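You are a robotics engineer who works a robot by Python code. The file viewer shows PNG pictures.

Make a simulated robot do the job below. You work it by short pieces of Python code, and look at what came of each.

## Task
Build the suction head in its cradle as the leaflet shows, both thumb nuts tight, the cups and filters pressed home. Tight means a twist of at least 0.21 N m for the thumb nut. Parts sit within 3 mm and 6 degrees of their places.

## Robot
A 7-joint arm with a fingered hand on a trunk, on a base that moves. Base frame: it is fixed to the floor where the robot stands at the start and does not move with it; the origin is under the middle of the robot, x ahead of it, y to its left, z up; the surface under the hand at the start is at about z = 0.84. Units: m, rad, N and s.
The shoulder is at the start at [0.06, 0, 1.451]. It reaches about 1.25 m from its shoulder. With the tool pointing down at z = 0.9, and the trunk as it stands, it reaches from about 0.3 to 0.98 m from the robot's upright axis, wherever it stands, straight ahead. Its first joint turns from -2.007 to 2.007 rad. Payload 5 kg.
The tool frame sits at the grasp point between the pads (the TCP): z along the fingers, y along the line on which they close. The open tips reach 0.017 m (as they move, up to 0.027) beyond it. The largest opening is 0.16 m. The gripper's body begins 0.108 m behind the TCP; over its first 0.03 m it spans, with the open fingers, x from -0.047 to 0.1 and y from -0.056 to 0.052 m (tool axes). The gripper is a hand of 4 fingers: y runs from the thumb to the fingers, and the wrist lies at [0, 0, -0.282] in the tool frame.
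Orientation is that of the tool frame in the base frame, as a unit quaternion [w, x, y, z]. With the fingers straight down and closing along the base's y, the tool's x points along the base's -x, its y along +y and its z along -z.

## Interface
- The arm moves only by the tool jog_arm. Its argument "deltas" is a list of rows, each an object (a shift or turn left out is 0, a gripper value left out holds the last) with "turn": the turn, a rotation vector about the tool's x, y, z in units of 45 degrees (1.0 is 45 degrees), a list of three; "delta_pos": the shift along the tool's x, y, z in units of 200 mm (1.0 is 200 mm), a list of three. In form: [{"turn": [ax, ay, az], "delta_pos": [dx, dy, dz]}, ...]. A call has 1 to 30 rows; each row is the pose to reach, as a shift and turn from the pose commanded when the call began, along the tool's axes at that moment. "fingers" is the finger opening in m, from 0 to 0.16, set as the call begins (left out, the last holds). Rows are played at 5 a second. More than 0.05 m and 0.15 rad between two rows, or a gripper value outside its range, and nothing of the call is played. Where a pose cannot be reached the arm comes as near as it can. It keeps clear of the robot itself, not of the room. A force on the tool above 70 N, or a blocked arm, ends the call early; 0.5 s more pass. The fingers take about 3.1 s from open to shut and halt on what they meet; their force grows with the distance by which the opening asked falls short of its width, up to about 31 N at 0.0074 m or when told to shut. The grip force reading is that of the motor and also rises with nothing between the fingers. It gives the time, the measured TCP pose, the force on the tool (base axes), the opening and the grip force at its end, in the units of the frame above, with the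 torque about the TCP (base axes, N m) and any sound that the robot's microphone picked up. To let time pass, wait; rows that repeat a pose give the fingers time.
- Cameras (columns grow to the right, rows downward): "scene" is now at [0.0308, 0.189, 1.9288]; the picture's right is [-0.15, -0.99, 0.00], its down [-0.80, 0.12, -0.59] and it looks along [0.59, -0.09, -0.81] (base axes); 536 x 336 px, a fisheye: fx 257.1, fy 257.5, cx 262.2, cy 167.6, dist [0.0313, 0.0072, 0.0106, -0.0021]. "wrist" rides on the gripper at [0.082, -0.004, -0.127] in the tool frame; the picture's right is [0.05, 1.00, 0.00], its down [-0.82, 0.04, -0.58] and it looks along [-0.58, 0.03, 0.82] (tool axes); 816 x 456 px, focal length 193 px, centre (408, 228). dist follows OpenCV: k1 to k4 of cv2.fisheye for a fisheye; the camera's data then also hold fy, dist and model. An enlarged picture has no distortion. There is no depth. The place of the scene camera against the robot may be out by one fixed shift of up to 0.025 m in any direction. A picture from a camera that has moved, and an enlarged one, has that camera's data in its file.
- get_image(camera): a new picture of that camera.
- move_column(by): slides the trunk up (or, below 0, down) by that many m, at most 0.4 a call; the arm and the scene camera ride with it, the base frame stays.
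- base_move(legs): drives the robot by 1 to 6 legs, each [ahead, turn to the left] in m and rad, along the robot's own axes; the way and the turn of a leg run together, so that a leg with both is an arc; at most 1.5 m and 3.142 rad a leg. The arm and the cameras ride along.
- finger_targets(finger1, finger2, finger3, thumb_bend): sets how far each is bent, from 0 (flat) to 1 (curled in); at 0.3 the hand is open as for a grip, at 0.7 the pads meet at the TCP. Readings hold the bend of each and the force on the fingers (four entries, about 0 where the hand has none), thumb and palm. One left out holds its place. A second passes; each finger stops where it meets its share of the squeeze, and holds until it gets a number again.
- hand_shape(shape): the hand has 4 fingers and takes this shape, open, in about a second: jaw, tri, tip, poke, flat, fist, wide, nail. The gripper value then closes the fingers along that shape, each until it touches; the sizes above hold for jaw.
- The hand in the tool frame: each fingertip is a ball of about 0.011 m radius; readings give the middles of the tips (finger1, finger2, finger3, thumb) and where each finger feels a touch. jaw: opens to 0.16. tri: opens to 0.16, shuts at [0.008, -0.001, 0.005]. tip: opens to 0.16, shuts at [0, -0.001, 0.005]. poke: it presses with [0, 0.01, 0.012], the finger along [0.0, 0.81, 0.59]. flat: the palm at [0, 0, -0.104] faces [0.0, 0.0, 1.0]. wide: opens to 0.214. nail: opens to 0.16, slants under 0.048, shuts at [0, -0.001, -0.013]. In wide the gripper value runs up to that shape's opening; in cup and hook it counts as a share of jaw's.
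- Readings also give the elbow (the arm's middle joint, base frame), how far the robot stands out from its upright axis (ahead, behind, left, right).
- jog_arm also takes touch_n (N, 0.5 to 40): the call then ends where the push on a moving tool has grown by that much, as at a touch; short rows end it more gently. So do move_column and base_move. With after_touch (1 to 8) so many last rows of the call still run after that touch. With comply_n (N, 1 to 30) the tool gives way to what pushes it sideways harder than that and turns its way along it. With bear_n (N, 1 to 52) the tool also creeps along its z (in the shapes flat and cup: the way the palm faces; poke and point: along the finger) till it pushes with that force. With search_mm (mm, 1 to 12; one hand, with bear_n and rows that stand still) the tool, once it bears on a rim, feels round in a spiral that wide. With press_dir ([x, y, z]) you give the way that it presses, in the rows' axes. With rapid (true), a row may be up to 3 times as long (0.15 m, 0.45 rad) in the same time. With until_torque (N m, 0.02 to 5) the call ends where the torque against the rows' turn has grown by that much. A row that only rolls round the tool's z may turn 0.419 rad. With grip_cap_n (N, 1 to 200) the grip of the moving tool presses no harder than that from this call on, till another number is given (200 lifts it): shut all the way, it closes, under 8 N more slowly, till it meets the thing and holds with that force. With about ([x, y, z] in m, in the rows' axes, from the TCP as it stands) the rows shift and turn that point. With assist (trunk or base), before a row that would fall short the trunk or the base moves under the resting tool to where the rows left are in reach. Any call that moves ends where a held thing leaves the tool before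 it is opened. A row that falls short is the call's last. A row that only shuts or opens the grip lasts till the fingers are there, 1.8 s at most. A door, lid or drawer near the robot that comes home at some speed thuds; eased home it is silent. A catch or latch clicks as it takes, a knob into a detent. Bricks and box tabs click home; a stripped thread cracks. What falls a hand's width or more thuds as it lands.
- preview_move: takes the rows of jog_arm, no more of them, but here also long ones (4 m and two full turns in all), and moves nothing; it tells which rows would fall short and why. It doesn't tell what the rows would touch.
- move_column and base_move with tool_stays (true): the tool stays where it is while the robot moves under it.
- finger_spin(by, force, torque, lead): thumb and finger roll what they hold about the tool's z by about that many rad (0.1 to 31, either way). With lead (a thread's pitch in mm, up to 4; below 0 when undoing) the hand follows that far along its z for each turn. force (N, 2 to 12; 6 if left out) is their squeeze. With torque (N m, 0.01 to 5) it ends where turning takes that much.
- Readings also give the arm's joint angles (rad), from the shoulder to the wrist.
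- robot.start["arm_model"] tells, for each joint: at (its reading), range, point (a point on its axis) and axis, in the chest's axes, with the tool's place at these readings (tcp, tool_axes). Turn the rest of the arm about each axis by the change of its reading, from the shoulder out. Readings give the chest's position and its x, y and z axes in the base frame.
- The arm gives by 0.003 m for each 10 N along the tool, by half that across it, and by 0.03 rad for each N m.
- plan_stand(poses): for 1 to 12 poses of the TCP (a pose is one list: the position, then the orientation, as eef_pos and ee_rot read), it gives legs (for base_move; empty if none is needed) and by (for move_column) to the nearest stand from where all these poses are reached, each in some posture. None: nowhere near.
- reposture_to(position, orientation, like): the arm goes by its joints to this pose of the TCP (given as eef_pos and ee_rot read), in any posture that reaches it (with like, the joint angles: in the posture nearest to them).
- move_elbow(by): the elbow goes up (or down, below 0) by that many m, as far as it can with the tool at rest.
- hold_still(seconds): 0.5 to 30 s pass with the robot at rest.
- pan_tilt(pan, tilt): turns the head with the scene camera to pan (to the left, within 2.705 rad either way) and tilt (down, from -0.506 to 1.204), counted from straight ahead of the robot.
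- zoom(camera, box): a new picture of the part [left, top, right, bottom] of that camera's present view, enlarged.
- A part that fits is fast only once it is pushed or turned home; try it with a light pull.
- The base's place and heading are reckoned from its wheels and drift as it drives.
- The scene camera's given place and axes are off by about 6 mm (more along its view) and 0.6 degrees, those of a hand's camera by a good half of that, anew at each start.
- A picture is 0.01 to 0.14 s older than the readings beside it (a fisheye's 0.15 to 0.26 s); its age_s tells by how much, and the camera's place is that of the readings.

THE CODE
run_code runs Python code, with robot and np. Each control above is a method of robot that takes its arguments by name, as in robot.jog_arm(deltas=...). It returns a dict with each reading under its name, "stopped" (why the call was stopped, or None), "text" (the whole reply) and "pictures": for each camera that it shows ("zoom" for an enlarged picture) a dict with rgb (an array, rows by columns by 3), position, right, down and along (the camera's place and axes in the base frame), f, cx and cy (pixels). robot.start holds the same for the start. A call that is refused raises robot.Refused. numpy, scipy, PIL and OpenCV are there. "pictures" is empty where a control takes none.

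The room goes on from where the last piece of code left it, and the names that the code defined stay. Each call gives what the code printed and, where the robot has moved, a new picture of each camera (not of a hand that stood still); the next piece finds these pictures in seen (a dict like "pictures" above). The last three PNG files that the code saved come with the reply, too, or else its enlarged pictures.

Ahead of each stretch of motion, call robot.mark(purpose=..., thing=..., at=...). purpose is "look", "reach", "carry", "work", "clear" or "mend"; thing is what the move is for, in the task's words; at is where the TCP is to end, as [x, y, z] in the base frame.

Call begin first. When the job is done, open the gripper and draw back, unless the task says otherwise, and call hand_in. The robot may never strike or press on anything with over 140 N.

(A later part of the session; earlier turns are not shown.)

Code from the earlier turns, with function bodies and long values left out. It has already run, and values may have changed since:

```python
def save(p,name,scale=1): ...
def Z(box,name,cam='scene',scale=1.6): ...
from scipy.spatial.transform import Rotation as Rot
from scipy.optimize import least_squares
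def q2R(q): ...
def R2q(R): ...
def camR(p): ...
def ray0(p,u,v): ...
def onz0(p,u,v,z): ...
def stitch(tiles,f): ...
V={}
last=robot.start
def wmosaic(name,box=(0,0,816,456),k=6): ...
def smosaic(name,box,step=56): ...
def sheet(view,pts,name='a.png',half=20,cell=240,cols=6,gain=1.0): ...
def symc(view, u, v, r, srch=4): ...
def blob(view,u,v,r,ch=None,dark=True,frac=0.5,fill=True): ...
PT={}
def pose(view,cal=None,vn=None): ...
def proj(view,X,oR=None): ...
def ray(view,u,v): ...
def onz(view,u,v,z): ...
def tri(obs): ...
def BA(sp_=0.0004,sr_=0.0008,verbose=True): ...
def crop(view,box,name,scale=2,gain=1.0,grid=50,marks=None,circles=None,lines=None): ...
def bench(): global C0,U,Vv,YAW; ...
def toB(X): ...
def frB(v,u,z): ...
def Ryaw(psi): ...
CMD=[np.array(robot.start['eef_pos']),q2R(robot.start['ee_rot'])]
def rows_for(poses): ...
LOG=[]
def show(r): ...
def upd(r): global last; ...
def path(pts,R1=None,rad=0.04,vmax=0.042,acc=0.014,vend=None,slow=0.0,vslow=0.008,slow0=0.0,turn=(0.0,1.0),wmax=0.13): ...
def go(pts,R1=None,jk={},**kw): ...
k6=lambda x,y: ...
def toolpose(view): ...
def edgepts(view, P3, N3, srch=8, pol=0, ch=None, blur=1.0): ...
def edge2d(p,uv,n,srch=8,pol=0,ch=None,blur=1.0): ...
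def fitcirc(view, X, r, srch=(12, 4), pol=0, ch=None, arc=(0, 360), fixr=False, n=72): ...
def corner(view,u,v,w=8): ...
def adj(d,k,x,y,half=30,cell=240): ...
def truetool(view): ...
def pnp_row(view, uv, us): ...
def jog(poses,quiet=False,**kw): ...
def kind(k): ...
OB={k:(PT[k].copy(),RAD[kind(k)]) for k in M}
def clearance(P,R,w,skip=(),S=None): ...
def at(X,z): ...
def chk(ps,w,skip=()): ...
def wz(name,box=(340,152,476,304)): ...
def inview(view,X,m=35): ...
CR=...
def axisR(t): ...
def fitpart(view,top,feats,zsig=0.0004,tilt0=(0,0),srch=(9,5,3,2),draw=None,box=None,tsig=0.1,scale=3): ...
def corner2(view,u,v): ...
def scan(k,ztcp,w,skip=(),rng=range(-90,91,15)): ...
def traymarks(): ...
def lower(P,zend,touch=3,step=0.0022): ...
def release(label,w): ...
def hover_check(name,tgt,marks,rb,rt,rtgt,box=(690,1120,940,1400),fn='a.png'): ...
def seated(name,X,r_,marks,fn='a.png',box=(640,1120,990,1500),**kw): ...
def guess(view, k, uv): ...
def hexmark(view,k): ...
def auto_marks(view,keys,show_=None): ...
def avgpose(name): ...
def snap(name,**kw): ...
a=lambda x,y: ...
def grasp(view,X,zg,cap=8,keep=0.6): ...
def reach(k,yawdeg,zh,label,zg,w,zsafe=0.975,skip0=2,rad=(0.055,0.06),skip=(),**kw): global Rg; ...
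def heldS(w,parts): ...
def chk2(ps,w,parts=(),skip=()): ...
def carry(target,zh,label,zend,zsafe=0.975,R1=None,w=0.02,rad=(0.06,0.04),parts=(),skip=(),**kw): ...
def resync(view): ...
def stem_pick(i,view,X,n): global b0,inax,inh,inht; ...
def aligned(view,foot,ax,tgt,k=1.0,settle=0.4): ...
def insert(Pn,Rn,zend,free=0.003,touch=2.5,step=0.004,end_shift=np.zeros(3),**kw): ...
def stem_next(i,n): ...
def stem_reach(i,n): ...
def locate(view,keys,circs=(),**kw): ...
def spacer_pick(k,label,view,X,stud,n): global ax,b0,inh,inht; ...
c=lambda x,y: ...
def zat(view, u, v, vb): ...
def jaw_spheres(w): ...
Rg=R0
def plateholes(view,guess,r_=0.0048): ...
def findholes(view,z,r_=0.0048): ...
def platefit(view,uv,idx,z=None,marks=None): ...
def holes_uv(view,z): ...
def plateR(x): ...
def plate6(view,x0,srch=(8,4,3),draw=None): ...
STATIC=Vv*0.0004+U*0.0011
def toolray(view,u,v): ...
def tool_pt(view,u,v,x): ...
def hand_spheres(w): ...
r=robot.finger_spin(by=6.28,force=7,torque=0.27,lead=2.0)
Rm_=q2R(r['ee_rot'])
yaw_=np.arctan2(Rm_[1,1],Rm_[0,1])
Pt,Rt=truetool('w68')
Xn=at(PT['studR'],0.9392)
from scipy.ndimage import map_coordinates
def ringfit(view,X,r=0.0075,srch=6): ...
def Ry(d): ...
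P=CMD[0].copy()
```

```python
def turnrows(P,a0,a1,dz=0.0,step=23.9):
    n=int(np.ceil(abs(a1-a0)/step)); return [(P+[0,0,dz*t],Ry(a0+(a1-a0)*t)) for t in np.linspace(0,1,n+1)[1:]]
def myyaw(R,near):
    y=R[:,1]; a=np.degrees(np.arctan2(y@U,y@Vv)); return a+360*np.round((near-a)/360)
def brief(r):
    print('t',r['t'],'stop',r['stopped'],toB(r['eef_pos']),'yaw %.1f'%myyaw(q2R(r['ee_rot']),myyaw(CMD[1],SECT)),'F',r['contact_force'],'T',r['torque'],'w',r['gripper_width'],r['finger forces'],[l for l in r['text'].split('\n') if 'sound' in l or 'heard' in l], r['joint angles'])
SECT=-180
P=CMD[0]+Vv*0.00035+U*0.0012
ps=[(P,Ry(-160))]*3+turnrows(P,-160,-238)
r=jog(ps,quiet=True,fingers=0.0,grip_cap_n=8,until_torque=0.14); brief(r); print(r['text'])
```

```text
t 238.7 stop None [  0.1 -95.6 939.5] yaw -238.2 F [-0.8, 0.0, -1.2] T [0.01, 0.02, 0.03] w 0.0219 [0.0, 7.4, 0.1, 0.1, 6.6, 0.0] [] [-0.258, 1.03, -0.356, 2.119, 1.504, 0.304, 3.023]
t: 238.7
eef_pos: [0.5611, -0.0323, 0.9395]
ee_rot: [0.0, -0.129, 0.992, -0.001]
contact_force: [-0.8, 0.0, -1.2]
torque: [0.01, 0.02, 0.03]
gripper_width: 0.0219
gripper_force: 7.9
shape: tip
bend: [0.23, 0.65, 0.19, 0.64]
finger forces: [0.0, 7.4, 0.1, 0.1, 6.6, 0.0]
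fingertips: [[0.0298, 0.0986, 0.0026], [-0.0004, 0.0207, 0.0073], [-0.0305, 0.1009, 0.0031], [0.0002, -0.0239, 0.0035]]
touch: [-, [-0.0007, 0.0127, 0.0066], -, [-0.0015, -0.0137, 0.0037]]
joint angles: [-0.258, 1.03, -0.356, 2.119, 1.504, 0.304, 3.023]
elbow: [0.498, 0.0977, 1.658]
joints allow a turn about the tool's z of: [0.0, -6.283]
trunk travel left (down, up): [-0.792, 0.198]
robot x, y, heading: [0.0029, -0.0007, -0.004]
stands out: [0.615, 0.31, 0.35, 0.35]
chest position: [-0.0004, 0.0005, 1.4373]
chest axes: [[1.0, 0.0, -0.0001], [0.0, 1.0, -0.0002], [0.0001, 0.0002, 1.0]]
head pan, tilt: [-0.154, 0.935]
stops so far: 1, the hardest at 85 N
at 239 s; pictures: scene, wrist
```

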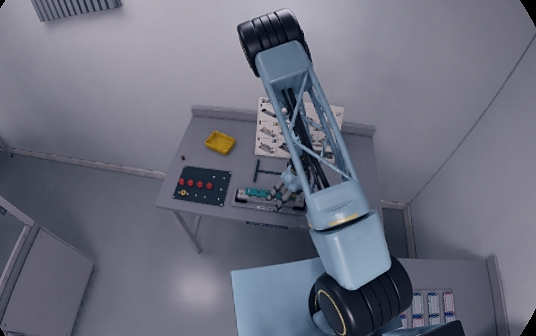

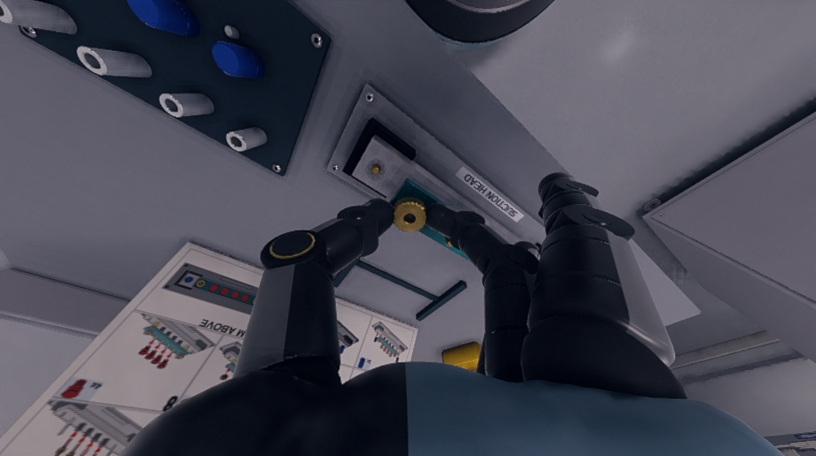

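```python
def stroke(a_from,a0,a1,dz,zmin,cap=8,tq=0.14,wopen=0.034):
    P=CMD[0].copy()
    r=jog([(P,CMD[1])]+turnrows(P,a_from,a0),quiet=True,fingers=wopen)
    dz=max(dz,zmin-P[2])
    r=jog([(P,CMD[1])]+turnrows(P,a0,a1,dz),quiet=True,fingers=0.0,grip_cap_n=cap,until_torque=tq); brief(r)
    return r
a=-238
for i in range(3):
    r=stroke(a,-122,-236,-0.0005,0.9362); a=-236
    if r['stopped']: break
snap('w69'); locate('w69',CR)
Pt,Rt=truetool('w69'); print(toB(Pt), toB(CMD[0]))
Xr,rr,q=ringfit('w69',at(PT['studR'],0.939),srch=10); print(toB(Xr),rr,q)
crop('w69',(760,1240,890,1370),'a.png',7,1.8,grid=20)
```

```text
t 244.5 stop None [  0.8 -95.5 939.2] yaw -236.1 F [-0.2, 0.6, 0.1] T [0.02, 0.01, 0.01] w 0.0226 [0.1, 7.6, 0.1, 0.1, 7.2, 0.0] [] [-0.251, 1.03, -0.347, 2.121, 1.524, 0.297, 2.962]
t 250.1 stop None [  1.  -96.4 936.8] yaw -236.4 F [-0.4, 2.3, 0.4] T [0.03, 0.04, 0.05] w 0.0237 [0.0, 8.3, 0.0, 0.1, 6.4, 0.1] [] [-0.264, 1.033, -0.361, 2.117, 1.513, 0.309, 2.985]
t 255.7 stop None [  0.3 -96.5 937.9] yaw -236.2 F [0.6, 2.6, 0.4] T [0.02, 0.01, 0.04] w 0.0244 [0.1, 7.7, 0.0, 0.1, 5.7, 0.1] [] [-0.262, 1.035, -0.356, 2.121, 1.538, 0.298, 2.96]
w69 marks {'lab_nl': 0.1, 'lab_fl': 0.2, 'lab_nr': 0.1, 'lab_fr': 0.2, 'C_nr': 0.0, 'C_fr': 0.2, 'C_fl': 18.9, 'R_nl': 0.1, 'L_fr': 9.3} | tool-cmd [-1.3  0.8  0.5] [-5.7 -3.5  0.7]
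[ -0.  -95.  937.7] [  1.2 -95.8 937.2]
[  0.6 -95.3 939. ] 0.007488848807693539 0.8555555555555555
at 256 s; pictures: scene, wrist, a.png
```

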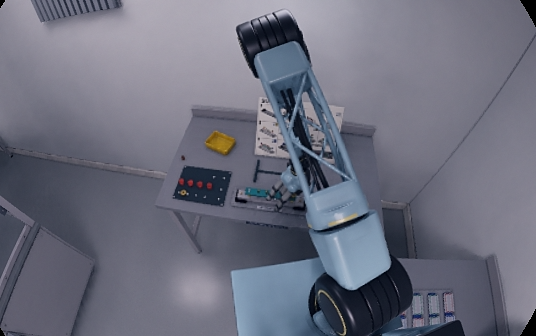

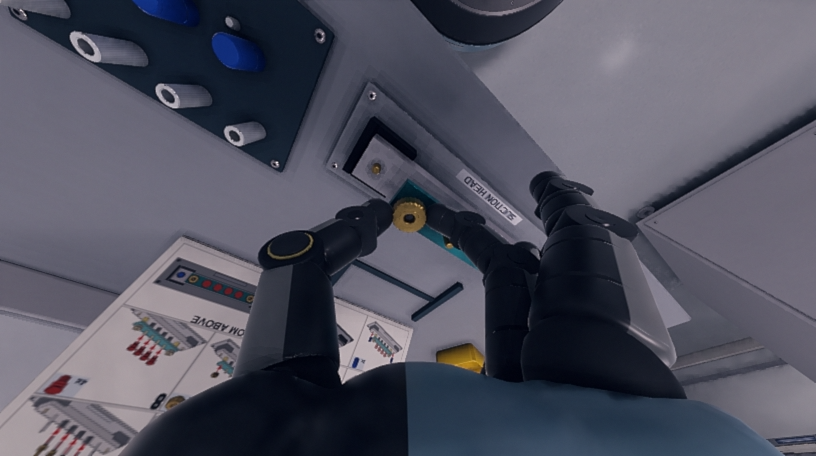

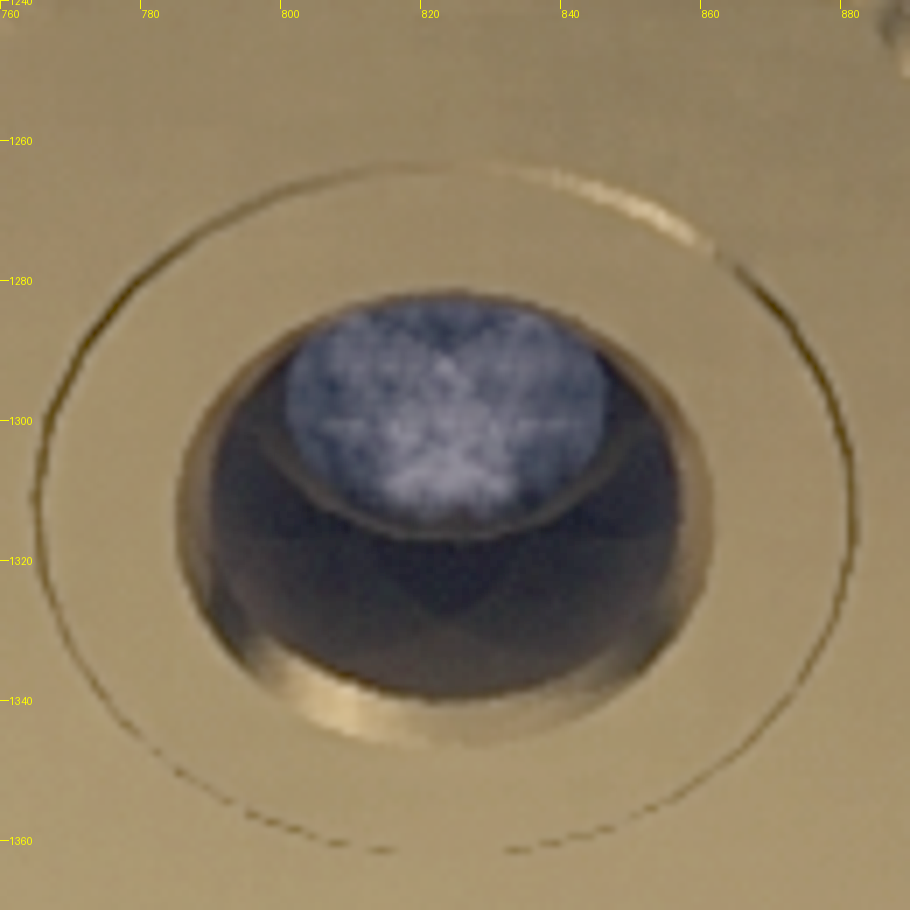

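```python
for i in range(6):
    r=stroke(a,-122,-236,-0.0003,0.9364,cap=9,wopen=0.033); a=-236
    if r['stopped']: break
print(r['text'])
snap('w70'); locate('w70',CR)
Pt,Rt=truetool('w70'); print(toB(Pt), toB(CMD[0]))
Xr,rr,q=ringfit('w70',at(PT['studR'],0.937),srch=10); print(toB(Xr),rr,q)
crop('w70',(760,1240,890,1370),'a.png',7,1.8,grid=20)
```

```text
t 261.1 stop None [  0.2 -96.4 937.4] yaw -236.5 F [0.7, 3.0, 0.5] T [0.05, 0.01, 0.03] w 0.0238 [0.0, 8.9, 0.1, 0.1, 6.3, 0.0] [] [-0.267, 1.038, -0.361, 2.119, 1.536, 0.307, 2.964]
t 266.5 stop None [  1.1 -97.5 937.5] yaw -236.4 F [2.2, -0.6, 0.7] T [-0.01, 0.01, 0.06] w 0.0226 [0.1, 7.8, 0.0, 0.0, 9.5, 0.1] [] [-0.264, 1.037, -0.361, 2.117, 1.522, 0.307, 2.976]
t 271.9 stop None [  1.  -97.2 937.3] yaw -236.4 F [0.2, 0.3, -1.4] T [0.05, -0.02, 0.04] w 0.0247 [0.0, 7.5, 0.1, 0.0, 7.5, 0.0] [] [-0.267, 1.04, -0.361, 2.117, 1.532, 0.304, 2.969]
t 277.4 stop None [  0.7 -97.4 937. ] yaw -236.2 F [-0.6, 0.0, 0.1] T [0.02, 0.06, 0.0] w 0.0252 [0.0, 7.5, 0.0, 0.0, 7.2, 0.1] [] [-0.272, 1.038, -0.368, 2.117, 1.518, 0.311, 2.983]
t 283.2 stop None [  1.  -96.8 935. ] yaw -236.1 F [-0.1, -0.9, 0.8] T [-0.01, -0.02, 0.02] w 0.024 [0.0, 7.9, 0.0, 0.0, 7.7, 0.0] [] [-0.271, 1.037, -0.368, 2.119, 1.527, 0.312, 2.969]
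t 288.6 stop None [  0.5 -97.4 935.6] yaw -236.1 F [0.2, 0.9, -0.5] T [0.0, 0.01, 0.08] w 0.023 [0.0, 9.0, 0.1, 0.1, 8.1, 0.1] [] [-0.271, 1.038, -0.368, 2.119, 1.532, 0.311, 2.967]
t: 288.6
eef_pos: [0.561, -0.0341, 0.9356]
ee_rot: [0.001, -0.147, 0.989, -0.003]
contact_force: [0.2, 0.9, -0.5]
torque: [0.0, 0.01, 0.08]
gripper_width: 0.023
gripper_force: 9.5
shape: tip
bend: [0.27, 0.65, 0.25, 0.64]
finger forces: [0.0, 9.0, 0.1, 0.1, 8.1, 0.1]
fingertips: [[0.0302, 0.0953, 0.0051], [-0.0005, 0.0226, 0.0053], [-0.0301, 0.0961, 0.0036], [-0.0003, -0.0243, 0.004]]
touch: [-, [-0.0007, 0.0137, 0.0064], -, [0.0011, -0.0138, 0.0041]]
joint angles: [-0.271, 1.038, -0.368, 2.119, 1.532, 0.311, 2.967]
elbow: [0.4993, 0.1035, 1.6585]
joints allow a turn about the tool's z of: [0.0, -6.283]
trunk travel left (down, up): [-0.792, 0.198]
robot x, y, heading: [0.0029, -0.0007, -0.004]
stands out: [0.614, 0.31, 0.35, 0.35]
chest position: [0.0013, 0.0001, 1.4366]
chest axes: [[1.0, 0.0, -0.0002], [0.0, 1.0, -0.0002], [0.0002, 0.0002, 1.0]]
head pan, tilt: [-0.154, 0.935]
stops so far: 1, the hardest at 85 N
w70 marks {'lab_nl': 0.1, 'lab_fl': 0.3, 'lab_nr': 0.1, 'lab_fr': 0.3, 'C_nr': 0.1, 'C_fr': 0.3, 'C_fl': 20.5, 'R_nl': 0.1, 'L_fr': 13.2} | tool-cmd [-0.9  0.2  0.2] [-5.1 -2.5  2.3]
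[  0.3 -95.5 936.6] [  1.2 -95.8 936.4]
[ -0.2 -96.  937. ] 0.0074772266595408135 0.8777777777777778
at 289 s; pictures: scene, wrist, a.png
```

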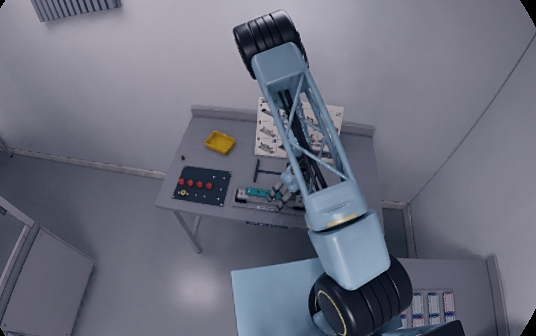

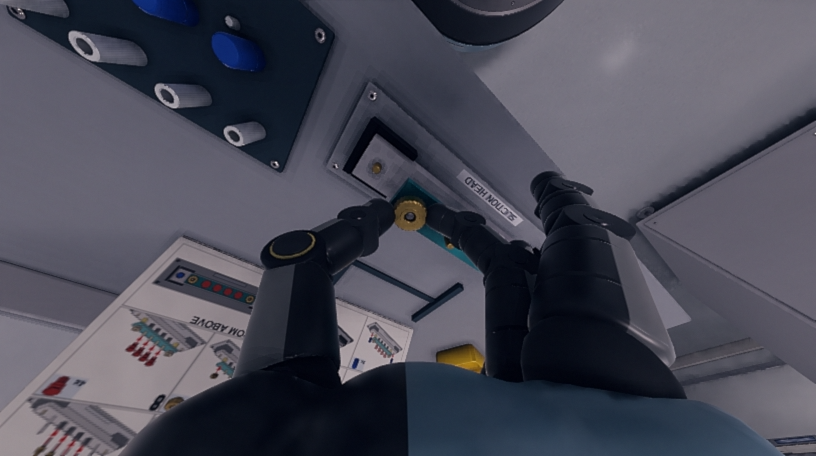

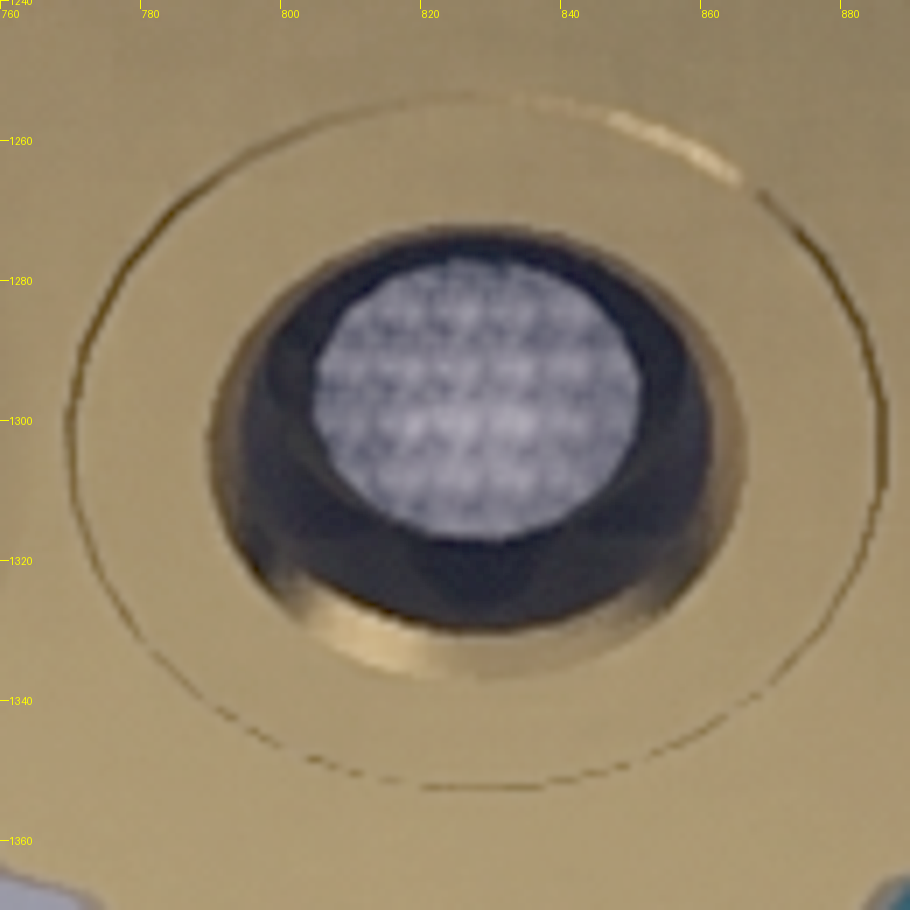

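```python
P=CMD[0].copy()
r=jog([(P,CMD[1])]+turnrows(P,-236,-122),quiet=True,fingers=0.033); brief(r)
r=jog([(P,CMD[1])]+turnrows(P,-122,-236,0,step=5.0),quiet=True,fingers=0.0,grip_cap_n=17,until_torque=0.25); brief(r); print(r['text'])
```

```text
t 291.4 stop None [  0.5 -96.9 935.8] yaw -121.8 F [0.9, -0.7, 0.3] T [0.01, 0.02, 0.01] w 0.0329 [0.0, 0.0, 0.0, 0.0, 0.0, 0.1] [] [-0.171, 1.014, -0.258, 2.119, 1.489, 0.213, 0.969]
t 297.6 stop stopped in row 17: the torque grew by the amount asked; the commanded pose is now the measured one [ -0.5 -95.6 937.3] yaw -196.0 F [-0.3, 0.9, 1.1] T [-0.01, 0.03, 0.23] w 0.0202 [0.0, 16.6, 0.0, 0.1, 16.0, 0.0] [] [-0.262, 1.035, -0.356, 2.117, 1.508, 0.302, 2.285]
t: 297.6
eef_pos: [0.5605, -0.0321, 0.9373]
ee_rot: [-0.001, -0.478, 0.879, -0.002]
contact_force: [-0.3, 0.9, 1.1]
torque: [-0.01, 0.03, 0.23]
gripper_width: 0.0202
gripper_force: 17.3
shape: tip
bend: [0.27, 0.66, 0.27, 0.65]
finger forces: [0.0, 16.6, 0.0, 0.1, 16.0, 0.0]
fingertips: [[0.0306, 0.0955, 0.0039], [-0.0001, 0.0191, 0.0058], [-0.0296, 0.0946, 0.0031], [-0.0005, -0.0232, 0.0037]]
touch: [-, [-0.0011, 0.014, 0.0057], -, [0.0005, -0.014, 0.004]]
joint angles: [-0.262, 1.035, -0.356, 2.117, 1.508, 0.302, 2.285]
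elbow: [0.5008, 0.1024, 1.6559]
joints allow a turn about the tool's z of: [0.698, -6.283]
trunk travel left (down, up): [-0.792, 0.198]
robot x, y, heading: [0.0029, -0.0007, -0.004]
stands out: [0.634, 0.31, 0.35, 0.35]
chest position: [-0.0, 0.0005, 1.4369]
chest axes: [[1.0, 0.0, -0.0001], [0.0, 1.0, -0.0002], [0.0001, 0.0002, 1.0]]
head pan, tilt: [-0.154, 0.935]
stops so far: 1, the hardest at 85 N
stopped in row 17: the torque grew by the amount asked; the commanded pose is now the measured one
at 298 s; pictures: scene, wrist
```

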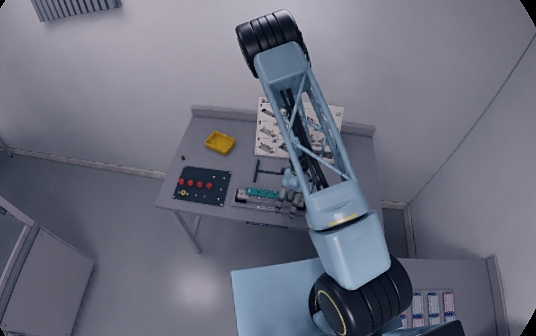

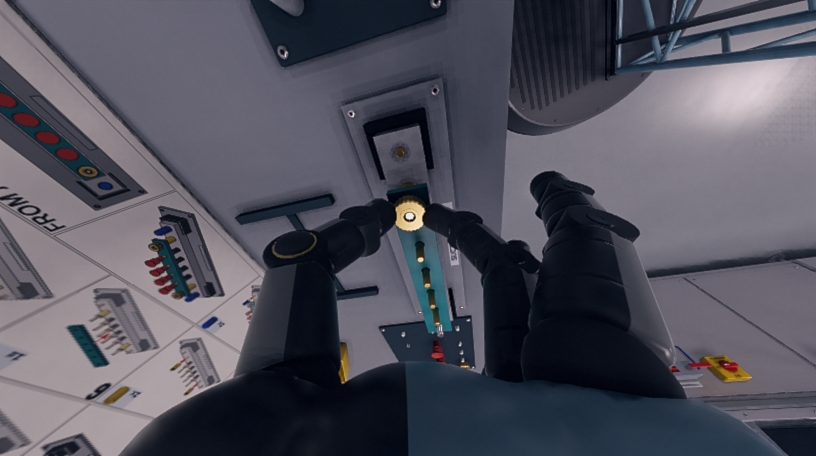

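```python
CMD[0]=np.array(r['eef_pos']); CMD[1]=Ry(-196.0)
P=CMD[0].copy()
r=jog(turnrows(P,-196,-224,0,step=4.0),quiet=True,until_torque=0.10); brief(r); print(r['text'])
```

```text
t 299.5 stop None [ -0.5 -96.  937.3] yaw -224.3 F [-0.6, -2.2, -0.5] T [-0.01, 0.04, 0.18] w 0.0207 [0.0, 15.4, 0.0, 0.1, 17.4, 0.1] [] [-0.284, 1.044, -0.382, 2.114, 1.504, 0.323, 2.793]
t: 299.5
eef_pos: [0.5604, -0.0325, 0.9373]
ee_rot: [-0.003, -0.248, 0.969, -0.002]
contact_force: [-0.6, -2.2, -0.5]
torque: [-0.01, 0.04, 0.18]
gripper_width: 0.0207
gripper_force: 16.9
shape: tip
bend: [0.27, 0.66, 0.27, 0.65]
finger forces: [0.0, 15.4, 0.0, 0.1, 17.4, 0.1]
fingertips: [[0.0306, 0.0955, 0.0039], [-0.0001, 0.0191, 0.0058], [-0.0296, 0.0946, 0.0031], [-0.0005, -0.0232, 0.0037]]
touch: [-, [-0.0012, 0.013, 0.0064], -, [0.0011, -0.0139, 0.0035]]
joint angles: [-0.284, 1.044, -0.382, 2.114, 1.504, 0.323, 2.793]
elbow: [0.5006, 0.1122, 1.6552]
joints allow a turn about the tool's z of: [0.175, -6.283]
trunk travel left (down, up): [-0.792, 0.198]
robot x, y, heading: [0.0029, -0.0007, -0.004]
stands out: [0.617, 0.31, 0.35, 0.35]
chest position: [-0.0, 0.0001, 1.4372]
chest axes: [[1.0, 0.0, 0.0], [0.0, 1.0, 0.0001], [0.0, -0.0001, 1.0]]
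head pan, tilt: [-0.154, 0.935]
stops so far: 1, the hardest at 85 N
at 300 s; pictures: scene, wrist
```

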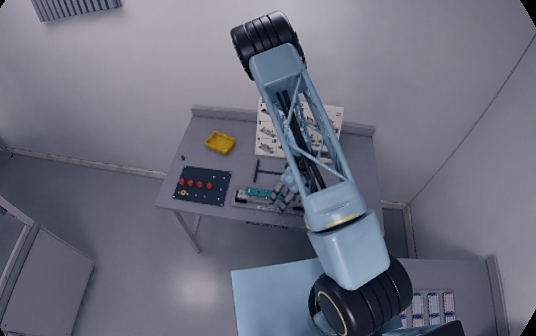

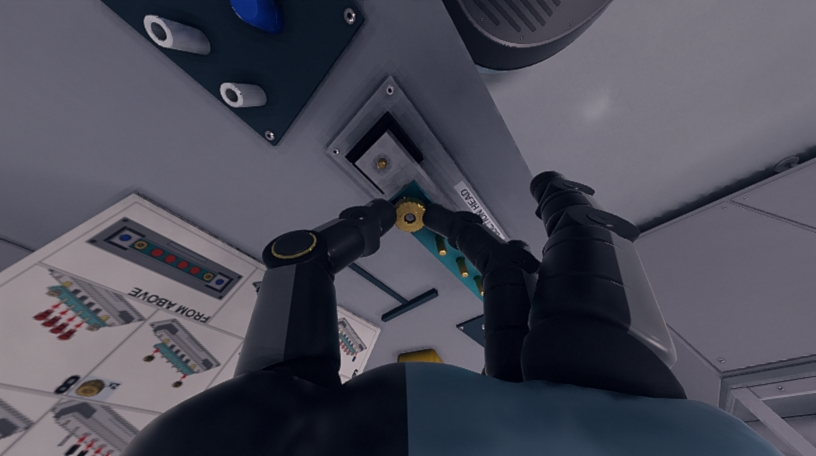

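```python
def knurl(view,Xc):
    im=V[view]['rgb'].astype(float); g=im[...,0]-im[...,2]*0.0
    a=np.radians(np.arange(0,360,0.5)); N=np.outer(np.cos(a),Vv)+np.outer(np.sin(a),U)
    o,_=pose(view); d=(Xc-o)[:2]; d/=np.linalg.norm(d); far=(N[:,:2]@d)>0.45
    out=[]
    for rr in(0.0124,0.0127,0.013):
        uv=proj(view,Xc+rr*N); pr=map_coordinates(g,[uv[:,1]-0.5,uv[:,0]-0.5],order=1)[far]; pr=pr-pr.mean()
        c={n:(pr*np.exp(1j*n*a[far])).mean() for n in range(20,31)}; n=max(c,key=lambda n:abs(c[n]))
        out.append((n,round(float(np.degrees(np.angle(c[24]))/24%15),1),round(abs(c[24]),1)))
    return out
def nutinfo(view,k,z):
    Xr,rr,q=ringfit(view,at(PT[k],z),srch=10); print(view,toB(Xr),round(rr*1000,3),round(q,2),knurl(view,Xr)); return Xr
snap('w71'); locate('w71',CR); Pt,Rt=truetool('w71'); print(toB(Pt), toB(CMD[0]))
nutinfo('w70','studR',0.9366); Xr=nutinfo('w71','studR',0.936)
crop('w71',(690,1160,960,1430),'a.png',3.5,1.8,grid=20)
```

```text
w71 marks {'lab_nl': 0.1, 'lab_fl': 44.6, 'lab_nr': 0.3, 'lab_fr': 0.3, 'C_nr': 0.1, 'C_fr': 0.3, 'C_nl': 26.7, 'C_fl': 12.3, 'R_nl': 0.1, 'L_fr': 0.2} | tool-cmd [ 0.4 -0.4 -0.1] [-6.   5.  -1.9]
[ -0.2 -96.  937.2] [ -0.5 -95.6 937.3]
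w70 [  0.  -95.9 936.6] 7.5 0.88 [(24, 9.5, np.float64(3.0)), (24, 9.0, np.float64(12.2)), (21, 10.5, np.float64(4.9))]
w71 [  0.9 -95.1 936. ] 7.527 0.91 [(25, 7.4, np.float64(1.9)), (24, 6.6, np.float64(15.4)), (24, 6.8, np.float64(7.3))]
at 300 s; pictures: a.png
```

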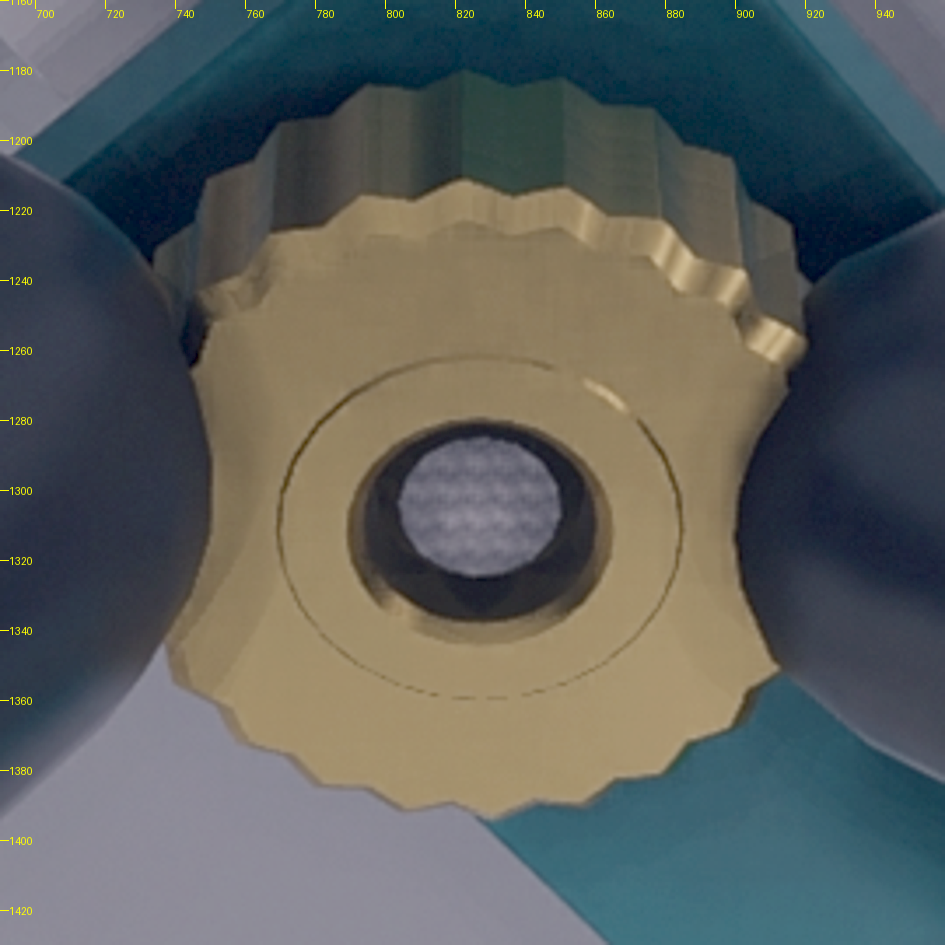

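```python
P0=CMD[0].copy(); P=P0+Vv*0.0006+U*0.0005+[0,0,-0.0011]
ps=[(P0,CMD[1])]+[(P0+(P-P0)*t,Ry(-224+54*t)) for t in(1/3,2/3,1)]
r=jog(ps,quiet=True,fingers=0.033); brief(r)
r=jog([(P,CMD[1])]+turnrows(P,-170,-235,0,step=3.0),quiet=True,fingers=0.0,grip_cap_n=27,until_torque=0.31); brief(r); print(r['text'])
yw=myyaw(q2R(r['ee_rot']),-200)
if r['stopped']: CMD[0]=np.array(r['eef_pos']); CMD[1]=Ry(yw)
snap('w72'); locate('w72',CR); Pt,Rt=truetool('w72'); print(toB(Pt), toB(CMD[0]))
Xr=nutinfo('w72','studR',0.9362)
crop('w72',(690,1160,960,1430),'a.png',3.5,1.8,grid=20)
```

```text
t 302.4 stop None [  0.6 -97.1 933.3] yaw -170.4 F [0.0, 0.2, -0.5] T [0.03, 0.02, 0.04] w 0.033 [0.0, 0.0, 0.0, 0.1, 0.0, 0.0] [] [-0.23, 1.033, -0.323, 2.112, 1.492, 0.276, 1.841]
t 306.9 stop stopped in row 12: the torque grew by the amount asked; the commanded pose is now the measured one [ -0.3 -97.7 935.5] yaw -199.6 F [-1.2, -0.8, 0.2] T [-0.03, 0.05, 0.23] w 0.0204 [0.0, 24.4, 0.1, 0.0, 23.8, 0.0] [] [-0.267, 1.042, -0.363, 2.112, 1.499, 0.309, 2.358]
t: 306.9
eef_pos: [0.5601, -0.0341, 0.9355]
ee_rot: [-0.003, -0.45, 0.893, -0.001]
contact_force: [-1.2, -0.8, 0.2]
torque: [-0.03, 0.05, 0.23]
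gripper_width: 0.0204
gripper_force: 27.1
shape: tip
bend: [0.27, 0.67, 0.23, 0.65]
finger forces: [0.0, 24.4, 0.1, 0.0, 23.8, 0.0]
fingertips: [[0.0304, 0.0954, 0.005], [0.0001, 0.0167, 0.0053], [-0.0295, 0.1, 0.0031], [-0.0006, -0.0209, 0.0033]]
touch: [-, [-0.0004, 0.0141, 0.0059], -, [0.0004, -0.0135, 0.0037]]
joint angles: [-0.267, 1.042, -0.363, 2.112, 1.499, 0.309, 2.358]
elbow: [0.4986, 0.1054, 1.6555]
joints allow a turn about the tool's z of: [0.524, -6.283]
trunk travel left (down, up): [-0.792, 0.198]
robot x, y, heading: [0.0029, -0.0007, -0.004]
stands out: [0.632, 0.31, 0.35, 0.35]
chest position: [-0.001, 0.0003, 1.4372]
chest axes: [[1.0, 0.0, -0.0001], [0.0, 1.0, -0.0001], [0.0001, 0.0001, 1.0]]
head pan, tilt: [-0.154, 0.935]
stops so far: 1, the hardest at 85 N
stopped in row 12: the torque grew by the amount asked; the commanded pose is now the measured one
w72 marks {'lab_nl': 0.3, 'lab_fl': 0.2, 'lab_nr': 0.4, 'lab_fr': 0.1, 'C_nr': 0.1, 'C_fr': 0.1, 'C_nl': 0.2, 'C_fl': 0.1, 'L_nr': 0.2, 'L_fr': 0.2} | tool-cmd [ 0.3  2.  -0.2] [-4.7  4.4  0.5]
[ -0.1 -95.7 935.3] [ -0.3 -97.7 935.5]
w72 [  0.6 -95.  936.2] 7.517 0.94 [(21, 4.9, np.float64(7.9)), (24, 1.7, np.float64(33.1)), (24, 1.4, np.float64(12.4))]
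at 307 s; pictures: scene, wrist, a.png
```

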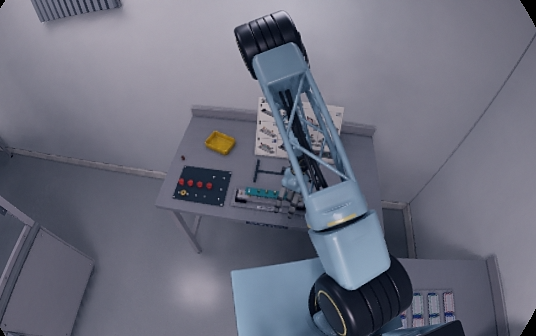

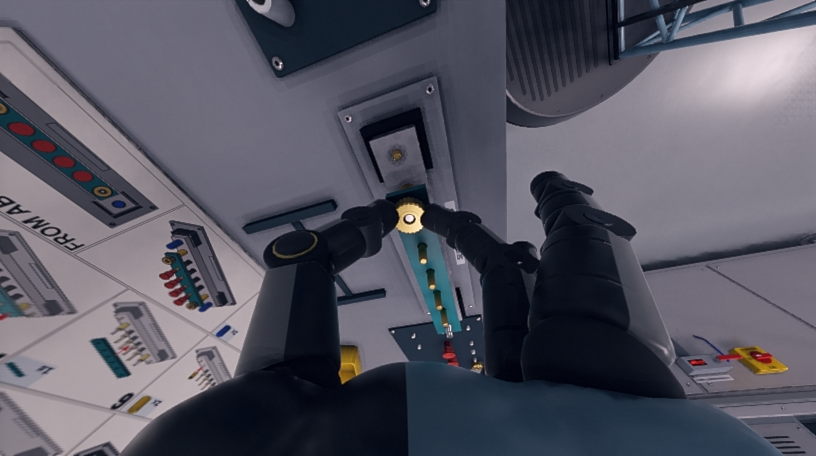

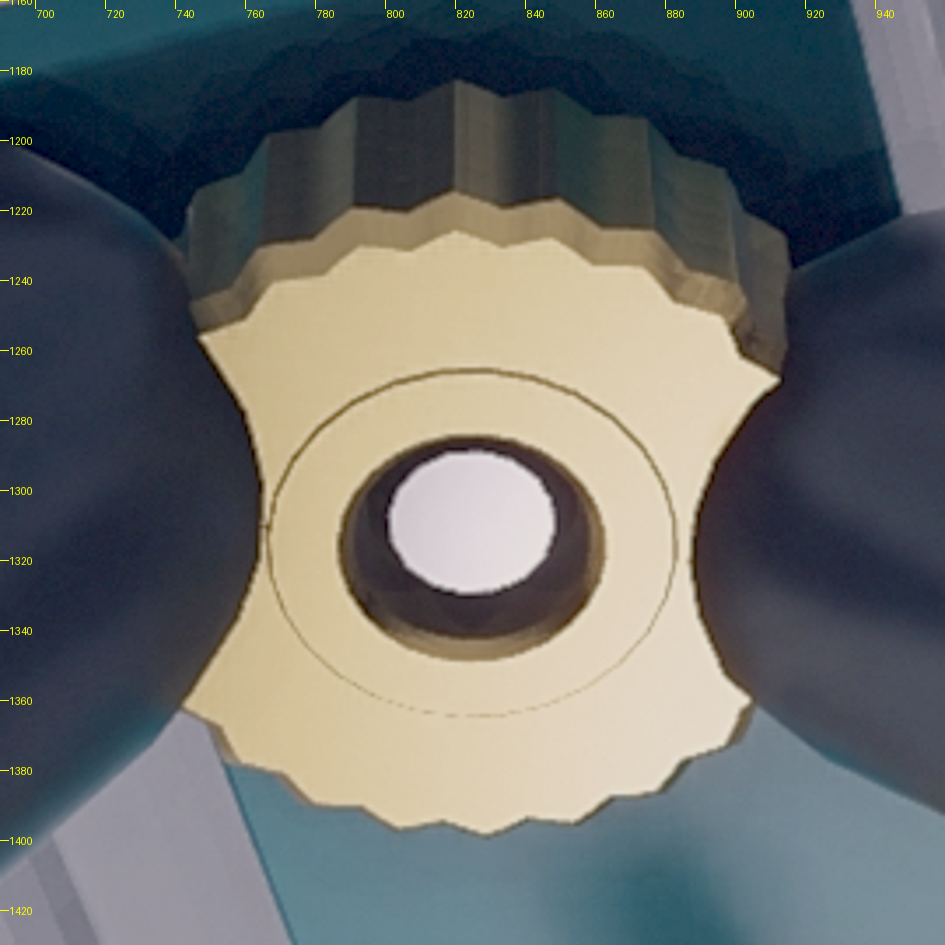

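```python
Pt,Rt=truetool('w72')
OB['nutR']=(at(PT['studR'],0.9364),0.014)
for w in(0.035,):
    print([(a,)+tuple(map(str,clearance(at(PT['n1'],0.8655),Ry(a),w,skip=('n1',)))) for a in range(-180,180,6)])
print({k:toB(v[0]) for k,v in OB.items() if k.startswith('peg') or k.startswith('cup')})
```

```text
[(-180, '-0.5', 'cup3'), (-174, '-1.2', 'cup4'), (-168, '-3.8', 'cup4'), (-162, '-5.6', 'cup4'), (-156, '-6.4', 'cup4'), (-150, '-6.2', 'cup4'), (-144, '-4.9', 'cup4'), (-138, '-2.6', 'cup4'), (-132, '0.3', 'cup4'), (-126, '1.1', 'peg4'), (-120, '-1.0', 'peg4'), (-114, '-2.7', 'peg4'), (-108, '-4.0', 'peg4'), (-102, '-4.6', 'peg4'), (-96, '-4.7', 'peg3'), (-90, '-5.0', 'peg3'), (-84, '-7.1', 'cup1'), (-78, '-7.1', 'cup1'), (-72, '-5.7', 'cup1'), (-66, '-3.6', 'peg3'), (-60, '-5.0', 'cup1'), (-54, '-7.1', 'cup1'), (-48, '-7.5', 'cup1'), (-42, '-3.7', 'cup3'), (-36, '-6.8', 'cup3'), (-30, '-9.4', 'cup3'), (-24, '-10.4', 'cup3'), (-18, '-10.0', 'cup3'), (-12, '-8.0', 'cup3'), (-6, '-5.1', 'cup3'), (0, '-1.2', 'cup3'), (6, '-2.7', 'cup4'), (12, '-6.0', 'cup4'), (18, '-8.2', 'cup4'), (24, '-9.4', 'cup4'), (30, '-9.0', 'cup4'), (36, '-7.1', 'cup4'), (42, '-4.6', 'cup4'), (48, '-0.8', 'cup4'), (54, '1.1', 'peg4'), (60, '-0.9', 'peg4'), (66, '-2.7', 'peg4'), (72, '-4.1', 'peg4'), (78, '-5.0', 'peg4'), (84, '-5.1', 'peg4'), (90, '-5.1', 'peg4'), (96, '-4.9', 'peg4'), (102, '-3.9', 'peg4'), (108, '-3.1', 'peg3'), (114, '-2.2', 'peg3'), (120, '-1.0', 'peg3'), (126, '0.4', 'peg3'), (132, '0.8', 'cup3'), (138, '-2.4', 'cup3'), (144, '-5.0', 'cup3'), (150, '-6.8', 'cup3'), (156, '-7.5', 'cup3'), (162, '-7.2', 'cup3'), (168, '-5.8', 'cup3'), (174, '-3.5', 'cup3')]
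{'cup1': array([ 26. , 296.1, 877.6]), 'cup2': array([ 26. , 344.1, 877.6]), 'cup3': array([ 25.9, 392.1, 877.7]), 'cup4': array([ 26. , 440. , 877.7]), 'peg0': array([-25.5, 240.2, 855.6]), 'peg1': array([-25.8, 308. , 855.6]), 'peg2': array([-25.6, 351.9, 855.6]), 'peg3': array([-25.6, 395.9, 855.6]), 'peg4': array([-25.7, 440.3, 855.6]), 'peg5': array([ 26.5, 240.1, 855.6]), 'peg6': array([ 90.3, 240.2, 855.6]), 'peg7': array([ 90.4, 292.2, 855.6]), 'peg8': array([ -14.6, -279.8,  855.6]), 'peg9': array([ -14.4, -359.9,  855.6])}
at 307 s; pictures: none, as the robot has not moved
```

```python
def pathyaw(pts,a0,a1,turn=(0.12,0.88),**kw):
    ps=path(pts,CMD[1],**kw); n=len(ps); out=[]
    for i,(p,_) in enumerate(ps):
        x=np.clip(((i+1)/n-turn[0])/(turn[1]-turn[0]),0,1); f=0.6*x*x*(3-2*x)+0.4*x
        out.append((p,Ry(a0+(a1-a0)*f)))
    return out
CMD[1]=Rot.from_rotvec([0,0.005,0]).as_matrix()@Ry(yw)
Rg=Ry(52); h=at(PT['n1'],0.897)-STATIC
ps=pathyaw([at(CMD[0],0.995),at(h,0.995),h],yw,52,turn=(0.16,0.88),rad=[0.035,0.06],vmax=0.032,acc=0.009,slow0=0.004)
ang=[np.linalg.norm(Rot.from_matrix(ps[i+1][1]@ps[i][1].T).as_rotvec()) for i in range(len(ps)-1)]
print(len(ps),max(ang),chk(ps,0.036,('nutR','studR','plate','spacerR')),chk(ps[3:],0.036,()))
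print(robot.preview_move(deltas=rows_for(ps))['text'])
release('thumb nut 1',0.033)
robot.mark(purpose='reach',thing='thumb nut 2',at=at(h,0.8658).tolist())
r=jog(ps)
```

```text
23 0.34362979050050374 (np.float64(17.0), 'cup4', 22) (np.float64(17.0), 'cup4', 19)
would fall short: row 15 (row 15: joint 7 at its end (1 is at the shoulder); short by 0.018 m and 3.403 rad; another posture of the arm reaches the last pose; with assist the robot looks for a place from which the rows are in reach)
fingertips at the last pose, as now bent (base frame): [[0.748, 0.542, 0.89], [0.701, 0.473, 0.89], [0.786, 0.495, 0.892], [0.669, 0.451, 0.892]]
Traceback (most recent call last):
  File "code109", line 15, in <module>
    r=jog(ps)
  File "code22", line 5, in jog
    r=robot.jog_arm(deltas=rows_for(poses),**kw); upd(r)
Refused: row 6 steps farther than a row can; nothing moved
at 308 s; pictures: scene, wrist
```

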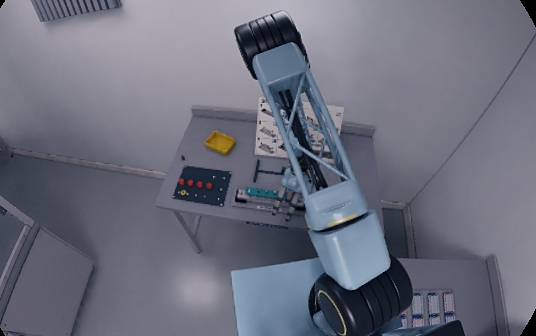

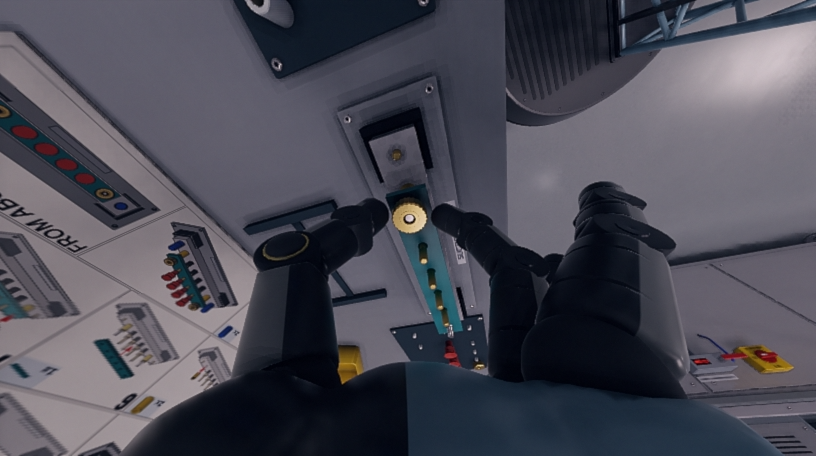

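```python
def rows_for(poses):
    P,R=CMD; out=[]; prev=np.zeros(3)
    for p,r_ in poses:
        v=Rot.from_matrix(R.T@r_).as_rotvec(); a=np.linalg.norm(v)
        if a>1e-6:
            alt=v*(a-2*np.pi)/a
            if np.linalg.norm(alt-prev)<np.linalg.norm(v-prev): v=alt
        prev=v; out.append({'delta_pos':(R.T@(p-P)/0.2).tolist(),'turn':(v/(np.pi/4)).tolist()})
    return out
snap('w73'); locate('w73',CR); Pt,Rt=truetool('w73'); print(toB(Pt), toB(CMD[0])); Xr=nutinfo('w73','studR',0.9362)
print(np.round(Rot.from_matrix(Rt@Ry(yw).T).as_rotvec()*1000,1),np.round(Rot.from_matrix(q2R(last['ee_rot'])@Ry(yw).T).as_rotvec()*1000,1))
ps=pathyaw([at(CMD[0],0.995),at(h,0.995),h],yw,52,turn=(0.15,0.88),rad=[0.035,0.06],vmax=0.028,acc=0.009,slow0=0.004)
ang=[np.linalg.norm(Rot.from_matrix(ps[i+1][1]@ps[i][1].T).as_rotvec()) for i in range(len(ps)-1)]
print(len(ps),max(ang),chk(ps[2:],0.036,()))
print([toB(p).tolist() for p,_ in ps[:7]])
print(robot.preview_move(deltas=rows_for(ps))['text'])
```

```text
w73 marks {'lab_nl': 0.3, 'lab_fl': 0.2, 'lab_nr': 0.3, 'lab_fr': 2.6, 'C_nr': 0.1, 'C_fr': 0.2, 'C_nl': 0.1, 'C_fl': 0.1, 'L_nr': 0.2, 'L_fr': 0.2} | tool-cmd [ 0.3  2.1 -0.4] [-4.7 -1.4 -7.6]
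[ -0.  -95.6 935.1] [ -0.3 -97.7 935.5]
w73 [  0.6 -95.1 936.2] 7.513 0.98 [(24, 0.1, np.float64(5.4)), (24, 15.0, np.float64(44.4)), (24, 14.8, np.float64(19.2))]
[-4.7  3.6 -7.6] [-3.6  2.7 -7.2]
26 0.30049107809903974 (np.float64(17.0), 'cup4', 23)
[[-0.3, -97.7, 941.5], [-0.3, -97.7, 955.6], [-0.5, -94.5, 977.9], [-1.6, -73.8, 993.9], [-3.1, -46.6, 995.0], [-4.5, -19.3, 995.0], [-6.0, 7.9, 995.0]]
every row is in reach
fingertips at the last pose, as now bent (base frame): [[0.77, 0.557, 0.908], [0.709, 0.478, 0.889], [0.805, 0.508, 0.908], [0.663, 0.446, 0.891]]
at 308 s; pictures: scene, wrist, 1187_zoom.png, 1188_zoom.png, 1189_zoom.png
```

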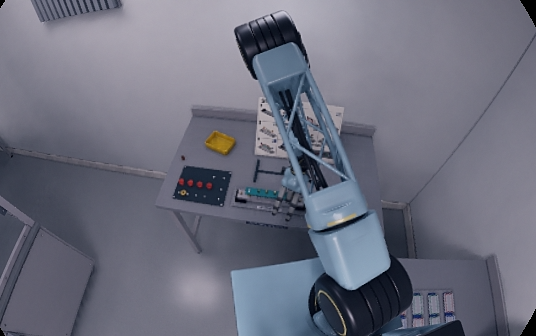

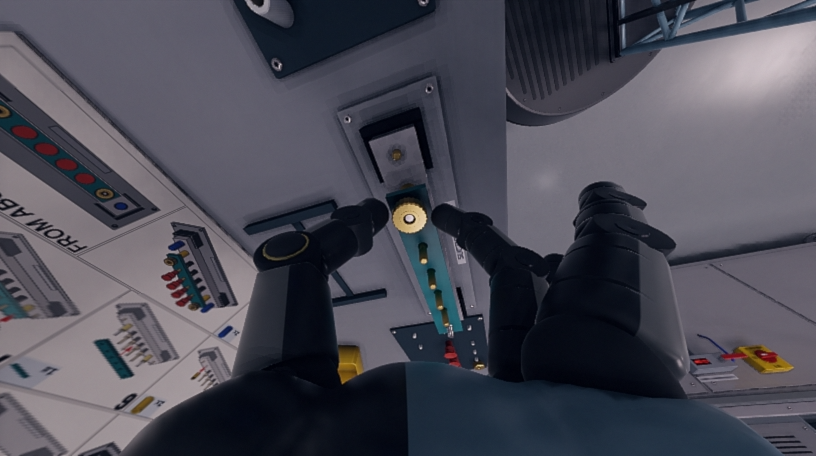

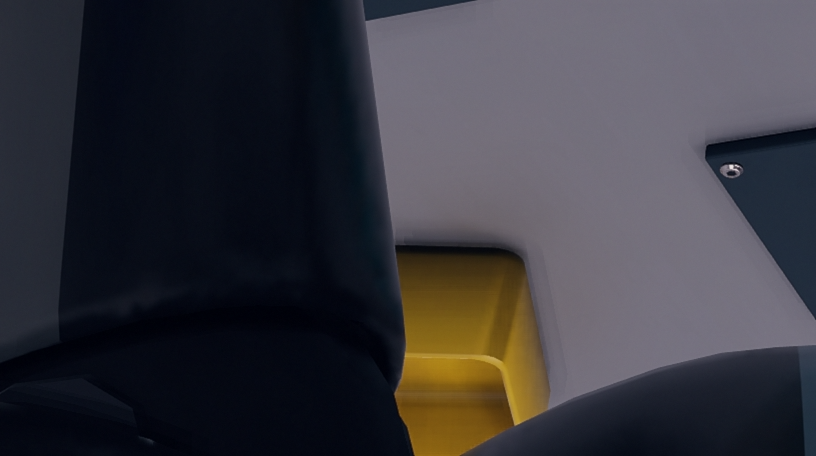

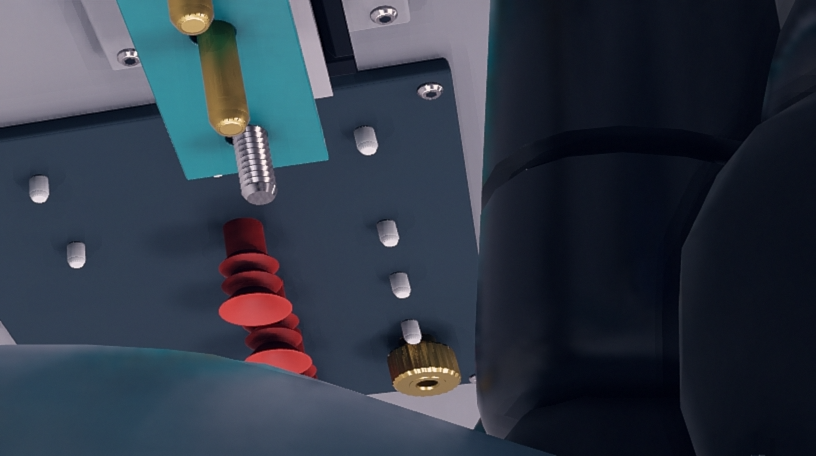

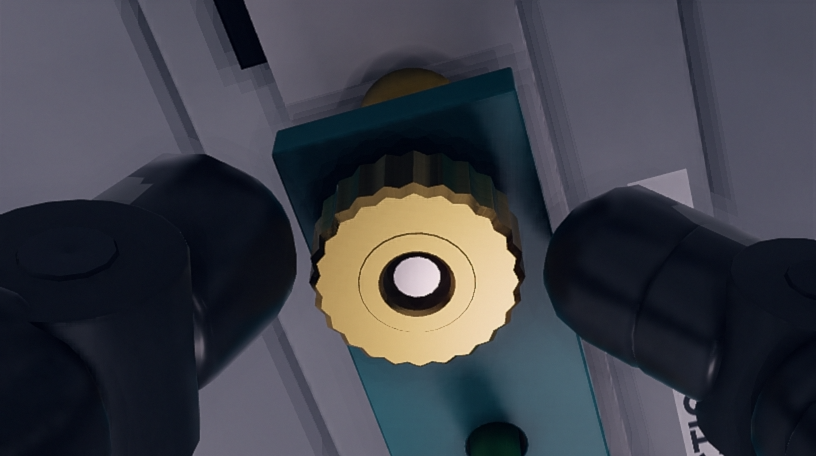

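```python
CMD[1]=Rot.from_rotvec([-0.002,0.005,-0.004]).as_matrix()@Ry(yw)
robot.mark(purpose='reach',thing='thumb nut 2',at=at(h,0.8658).tolist())
r=jog(ps,rapid=True)
snap('w74'); locate('w74',CR,traymarks()); Pt,Rt=truetool('w74'); print(toB(Pt), toB(CMD[0]))
X,rr,q=ringfit('w74',PT['n1'],srch=12); print(toB(X),rr,q)
crop('w74',(320,800,1320,1600),'a.png',1,1.3,grid=100,circles=[(X,0.014),(X,0.0075)]+[(OB[k][0],OB[k][1]) for k in('peg3','peg4','cup4','cup3')])
```

```text
t 314.2 stop None | B [-26.3 412.1 895. ] cmd [-27.7 413.4 897. ] rot err [-6.3 -3.5 -1.1] | F [-0.5, 0.1, 0.0] T [0.0, 0.01, -0.01] w 0.0326 gf 0.1 [0.0, 0.1, 0.0, 0.0, 0.0, 0.0]
    joints allow a turn about the tool's z of: [3.491, -3.665]
    stops so far: 1, the hardest at 85 N
w74 marks {'C_fl': 19.5, 'L_fr': 0.1, 'L_nl': 0.2, 'L_fl': 9.4, 'cup1': 0.1, 'cup2': 0.0, 'cup3': 0.2} | tool-cmd [ 1.5  1.4 -1.8] [-4.7 -3.2  0. ]
[-26.2 414.8 895.2] [-27.7 413.4 897. ]
[-27.1 414.4 865.3] 0.007487824861198884 1.0
at 314 s; pictures: scene, wrist, a.png
```

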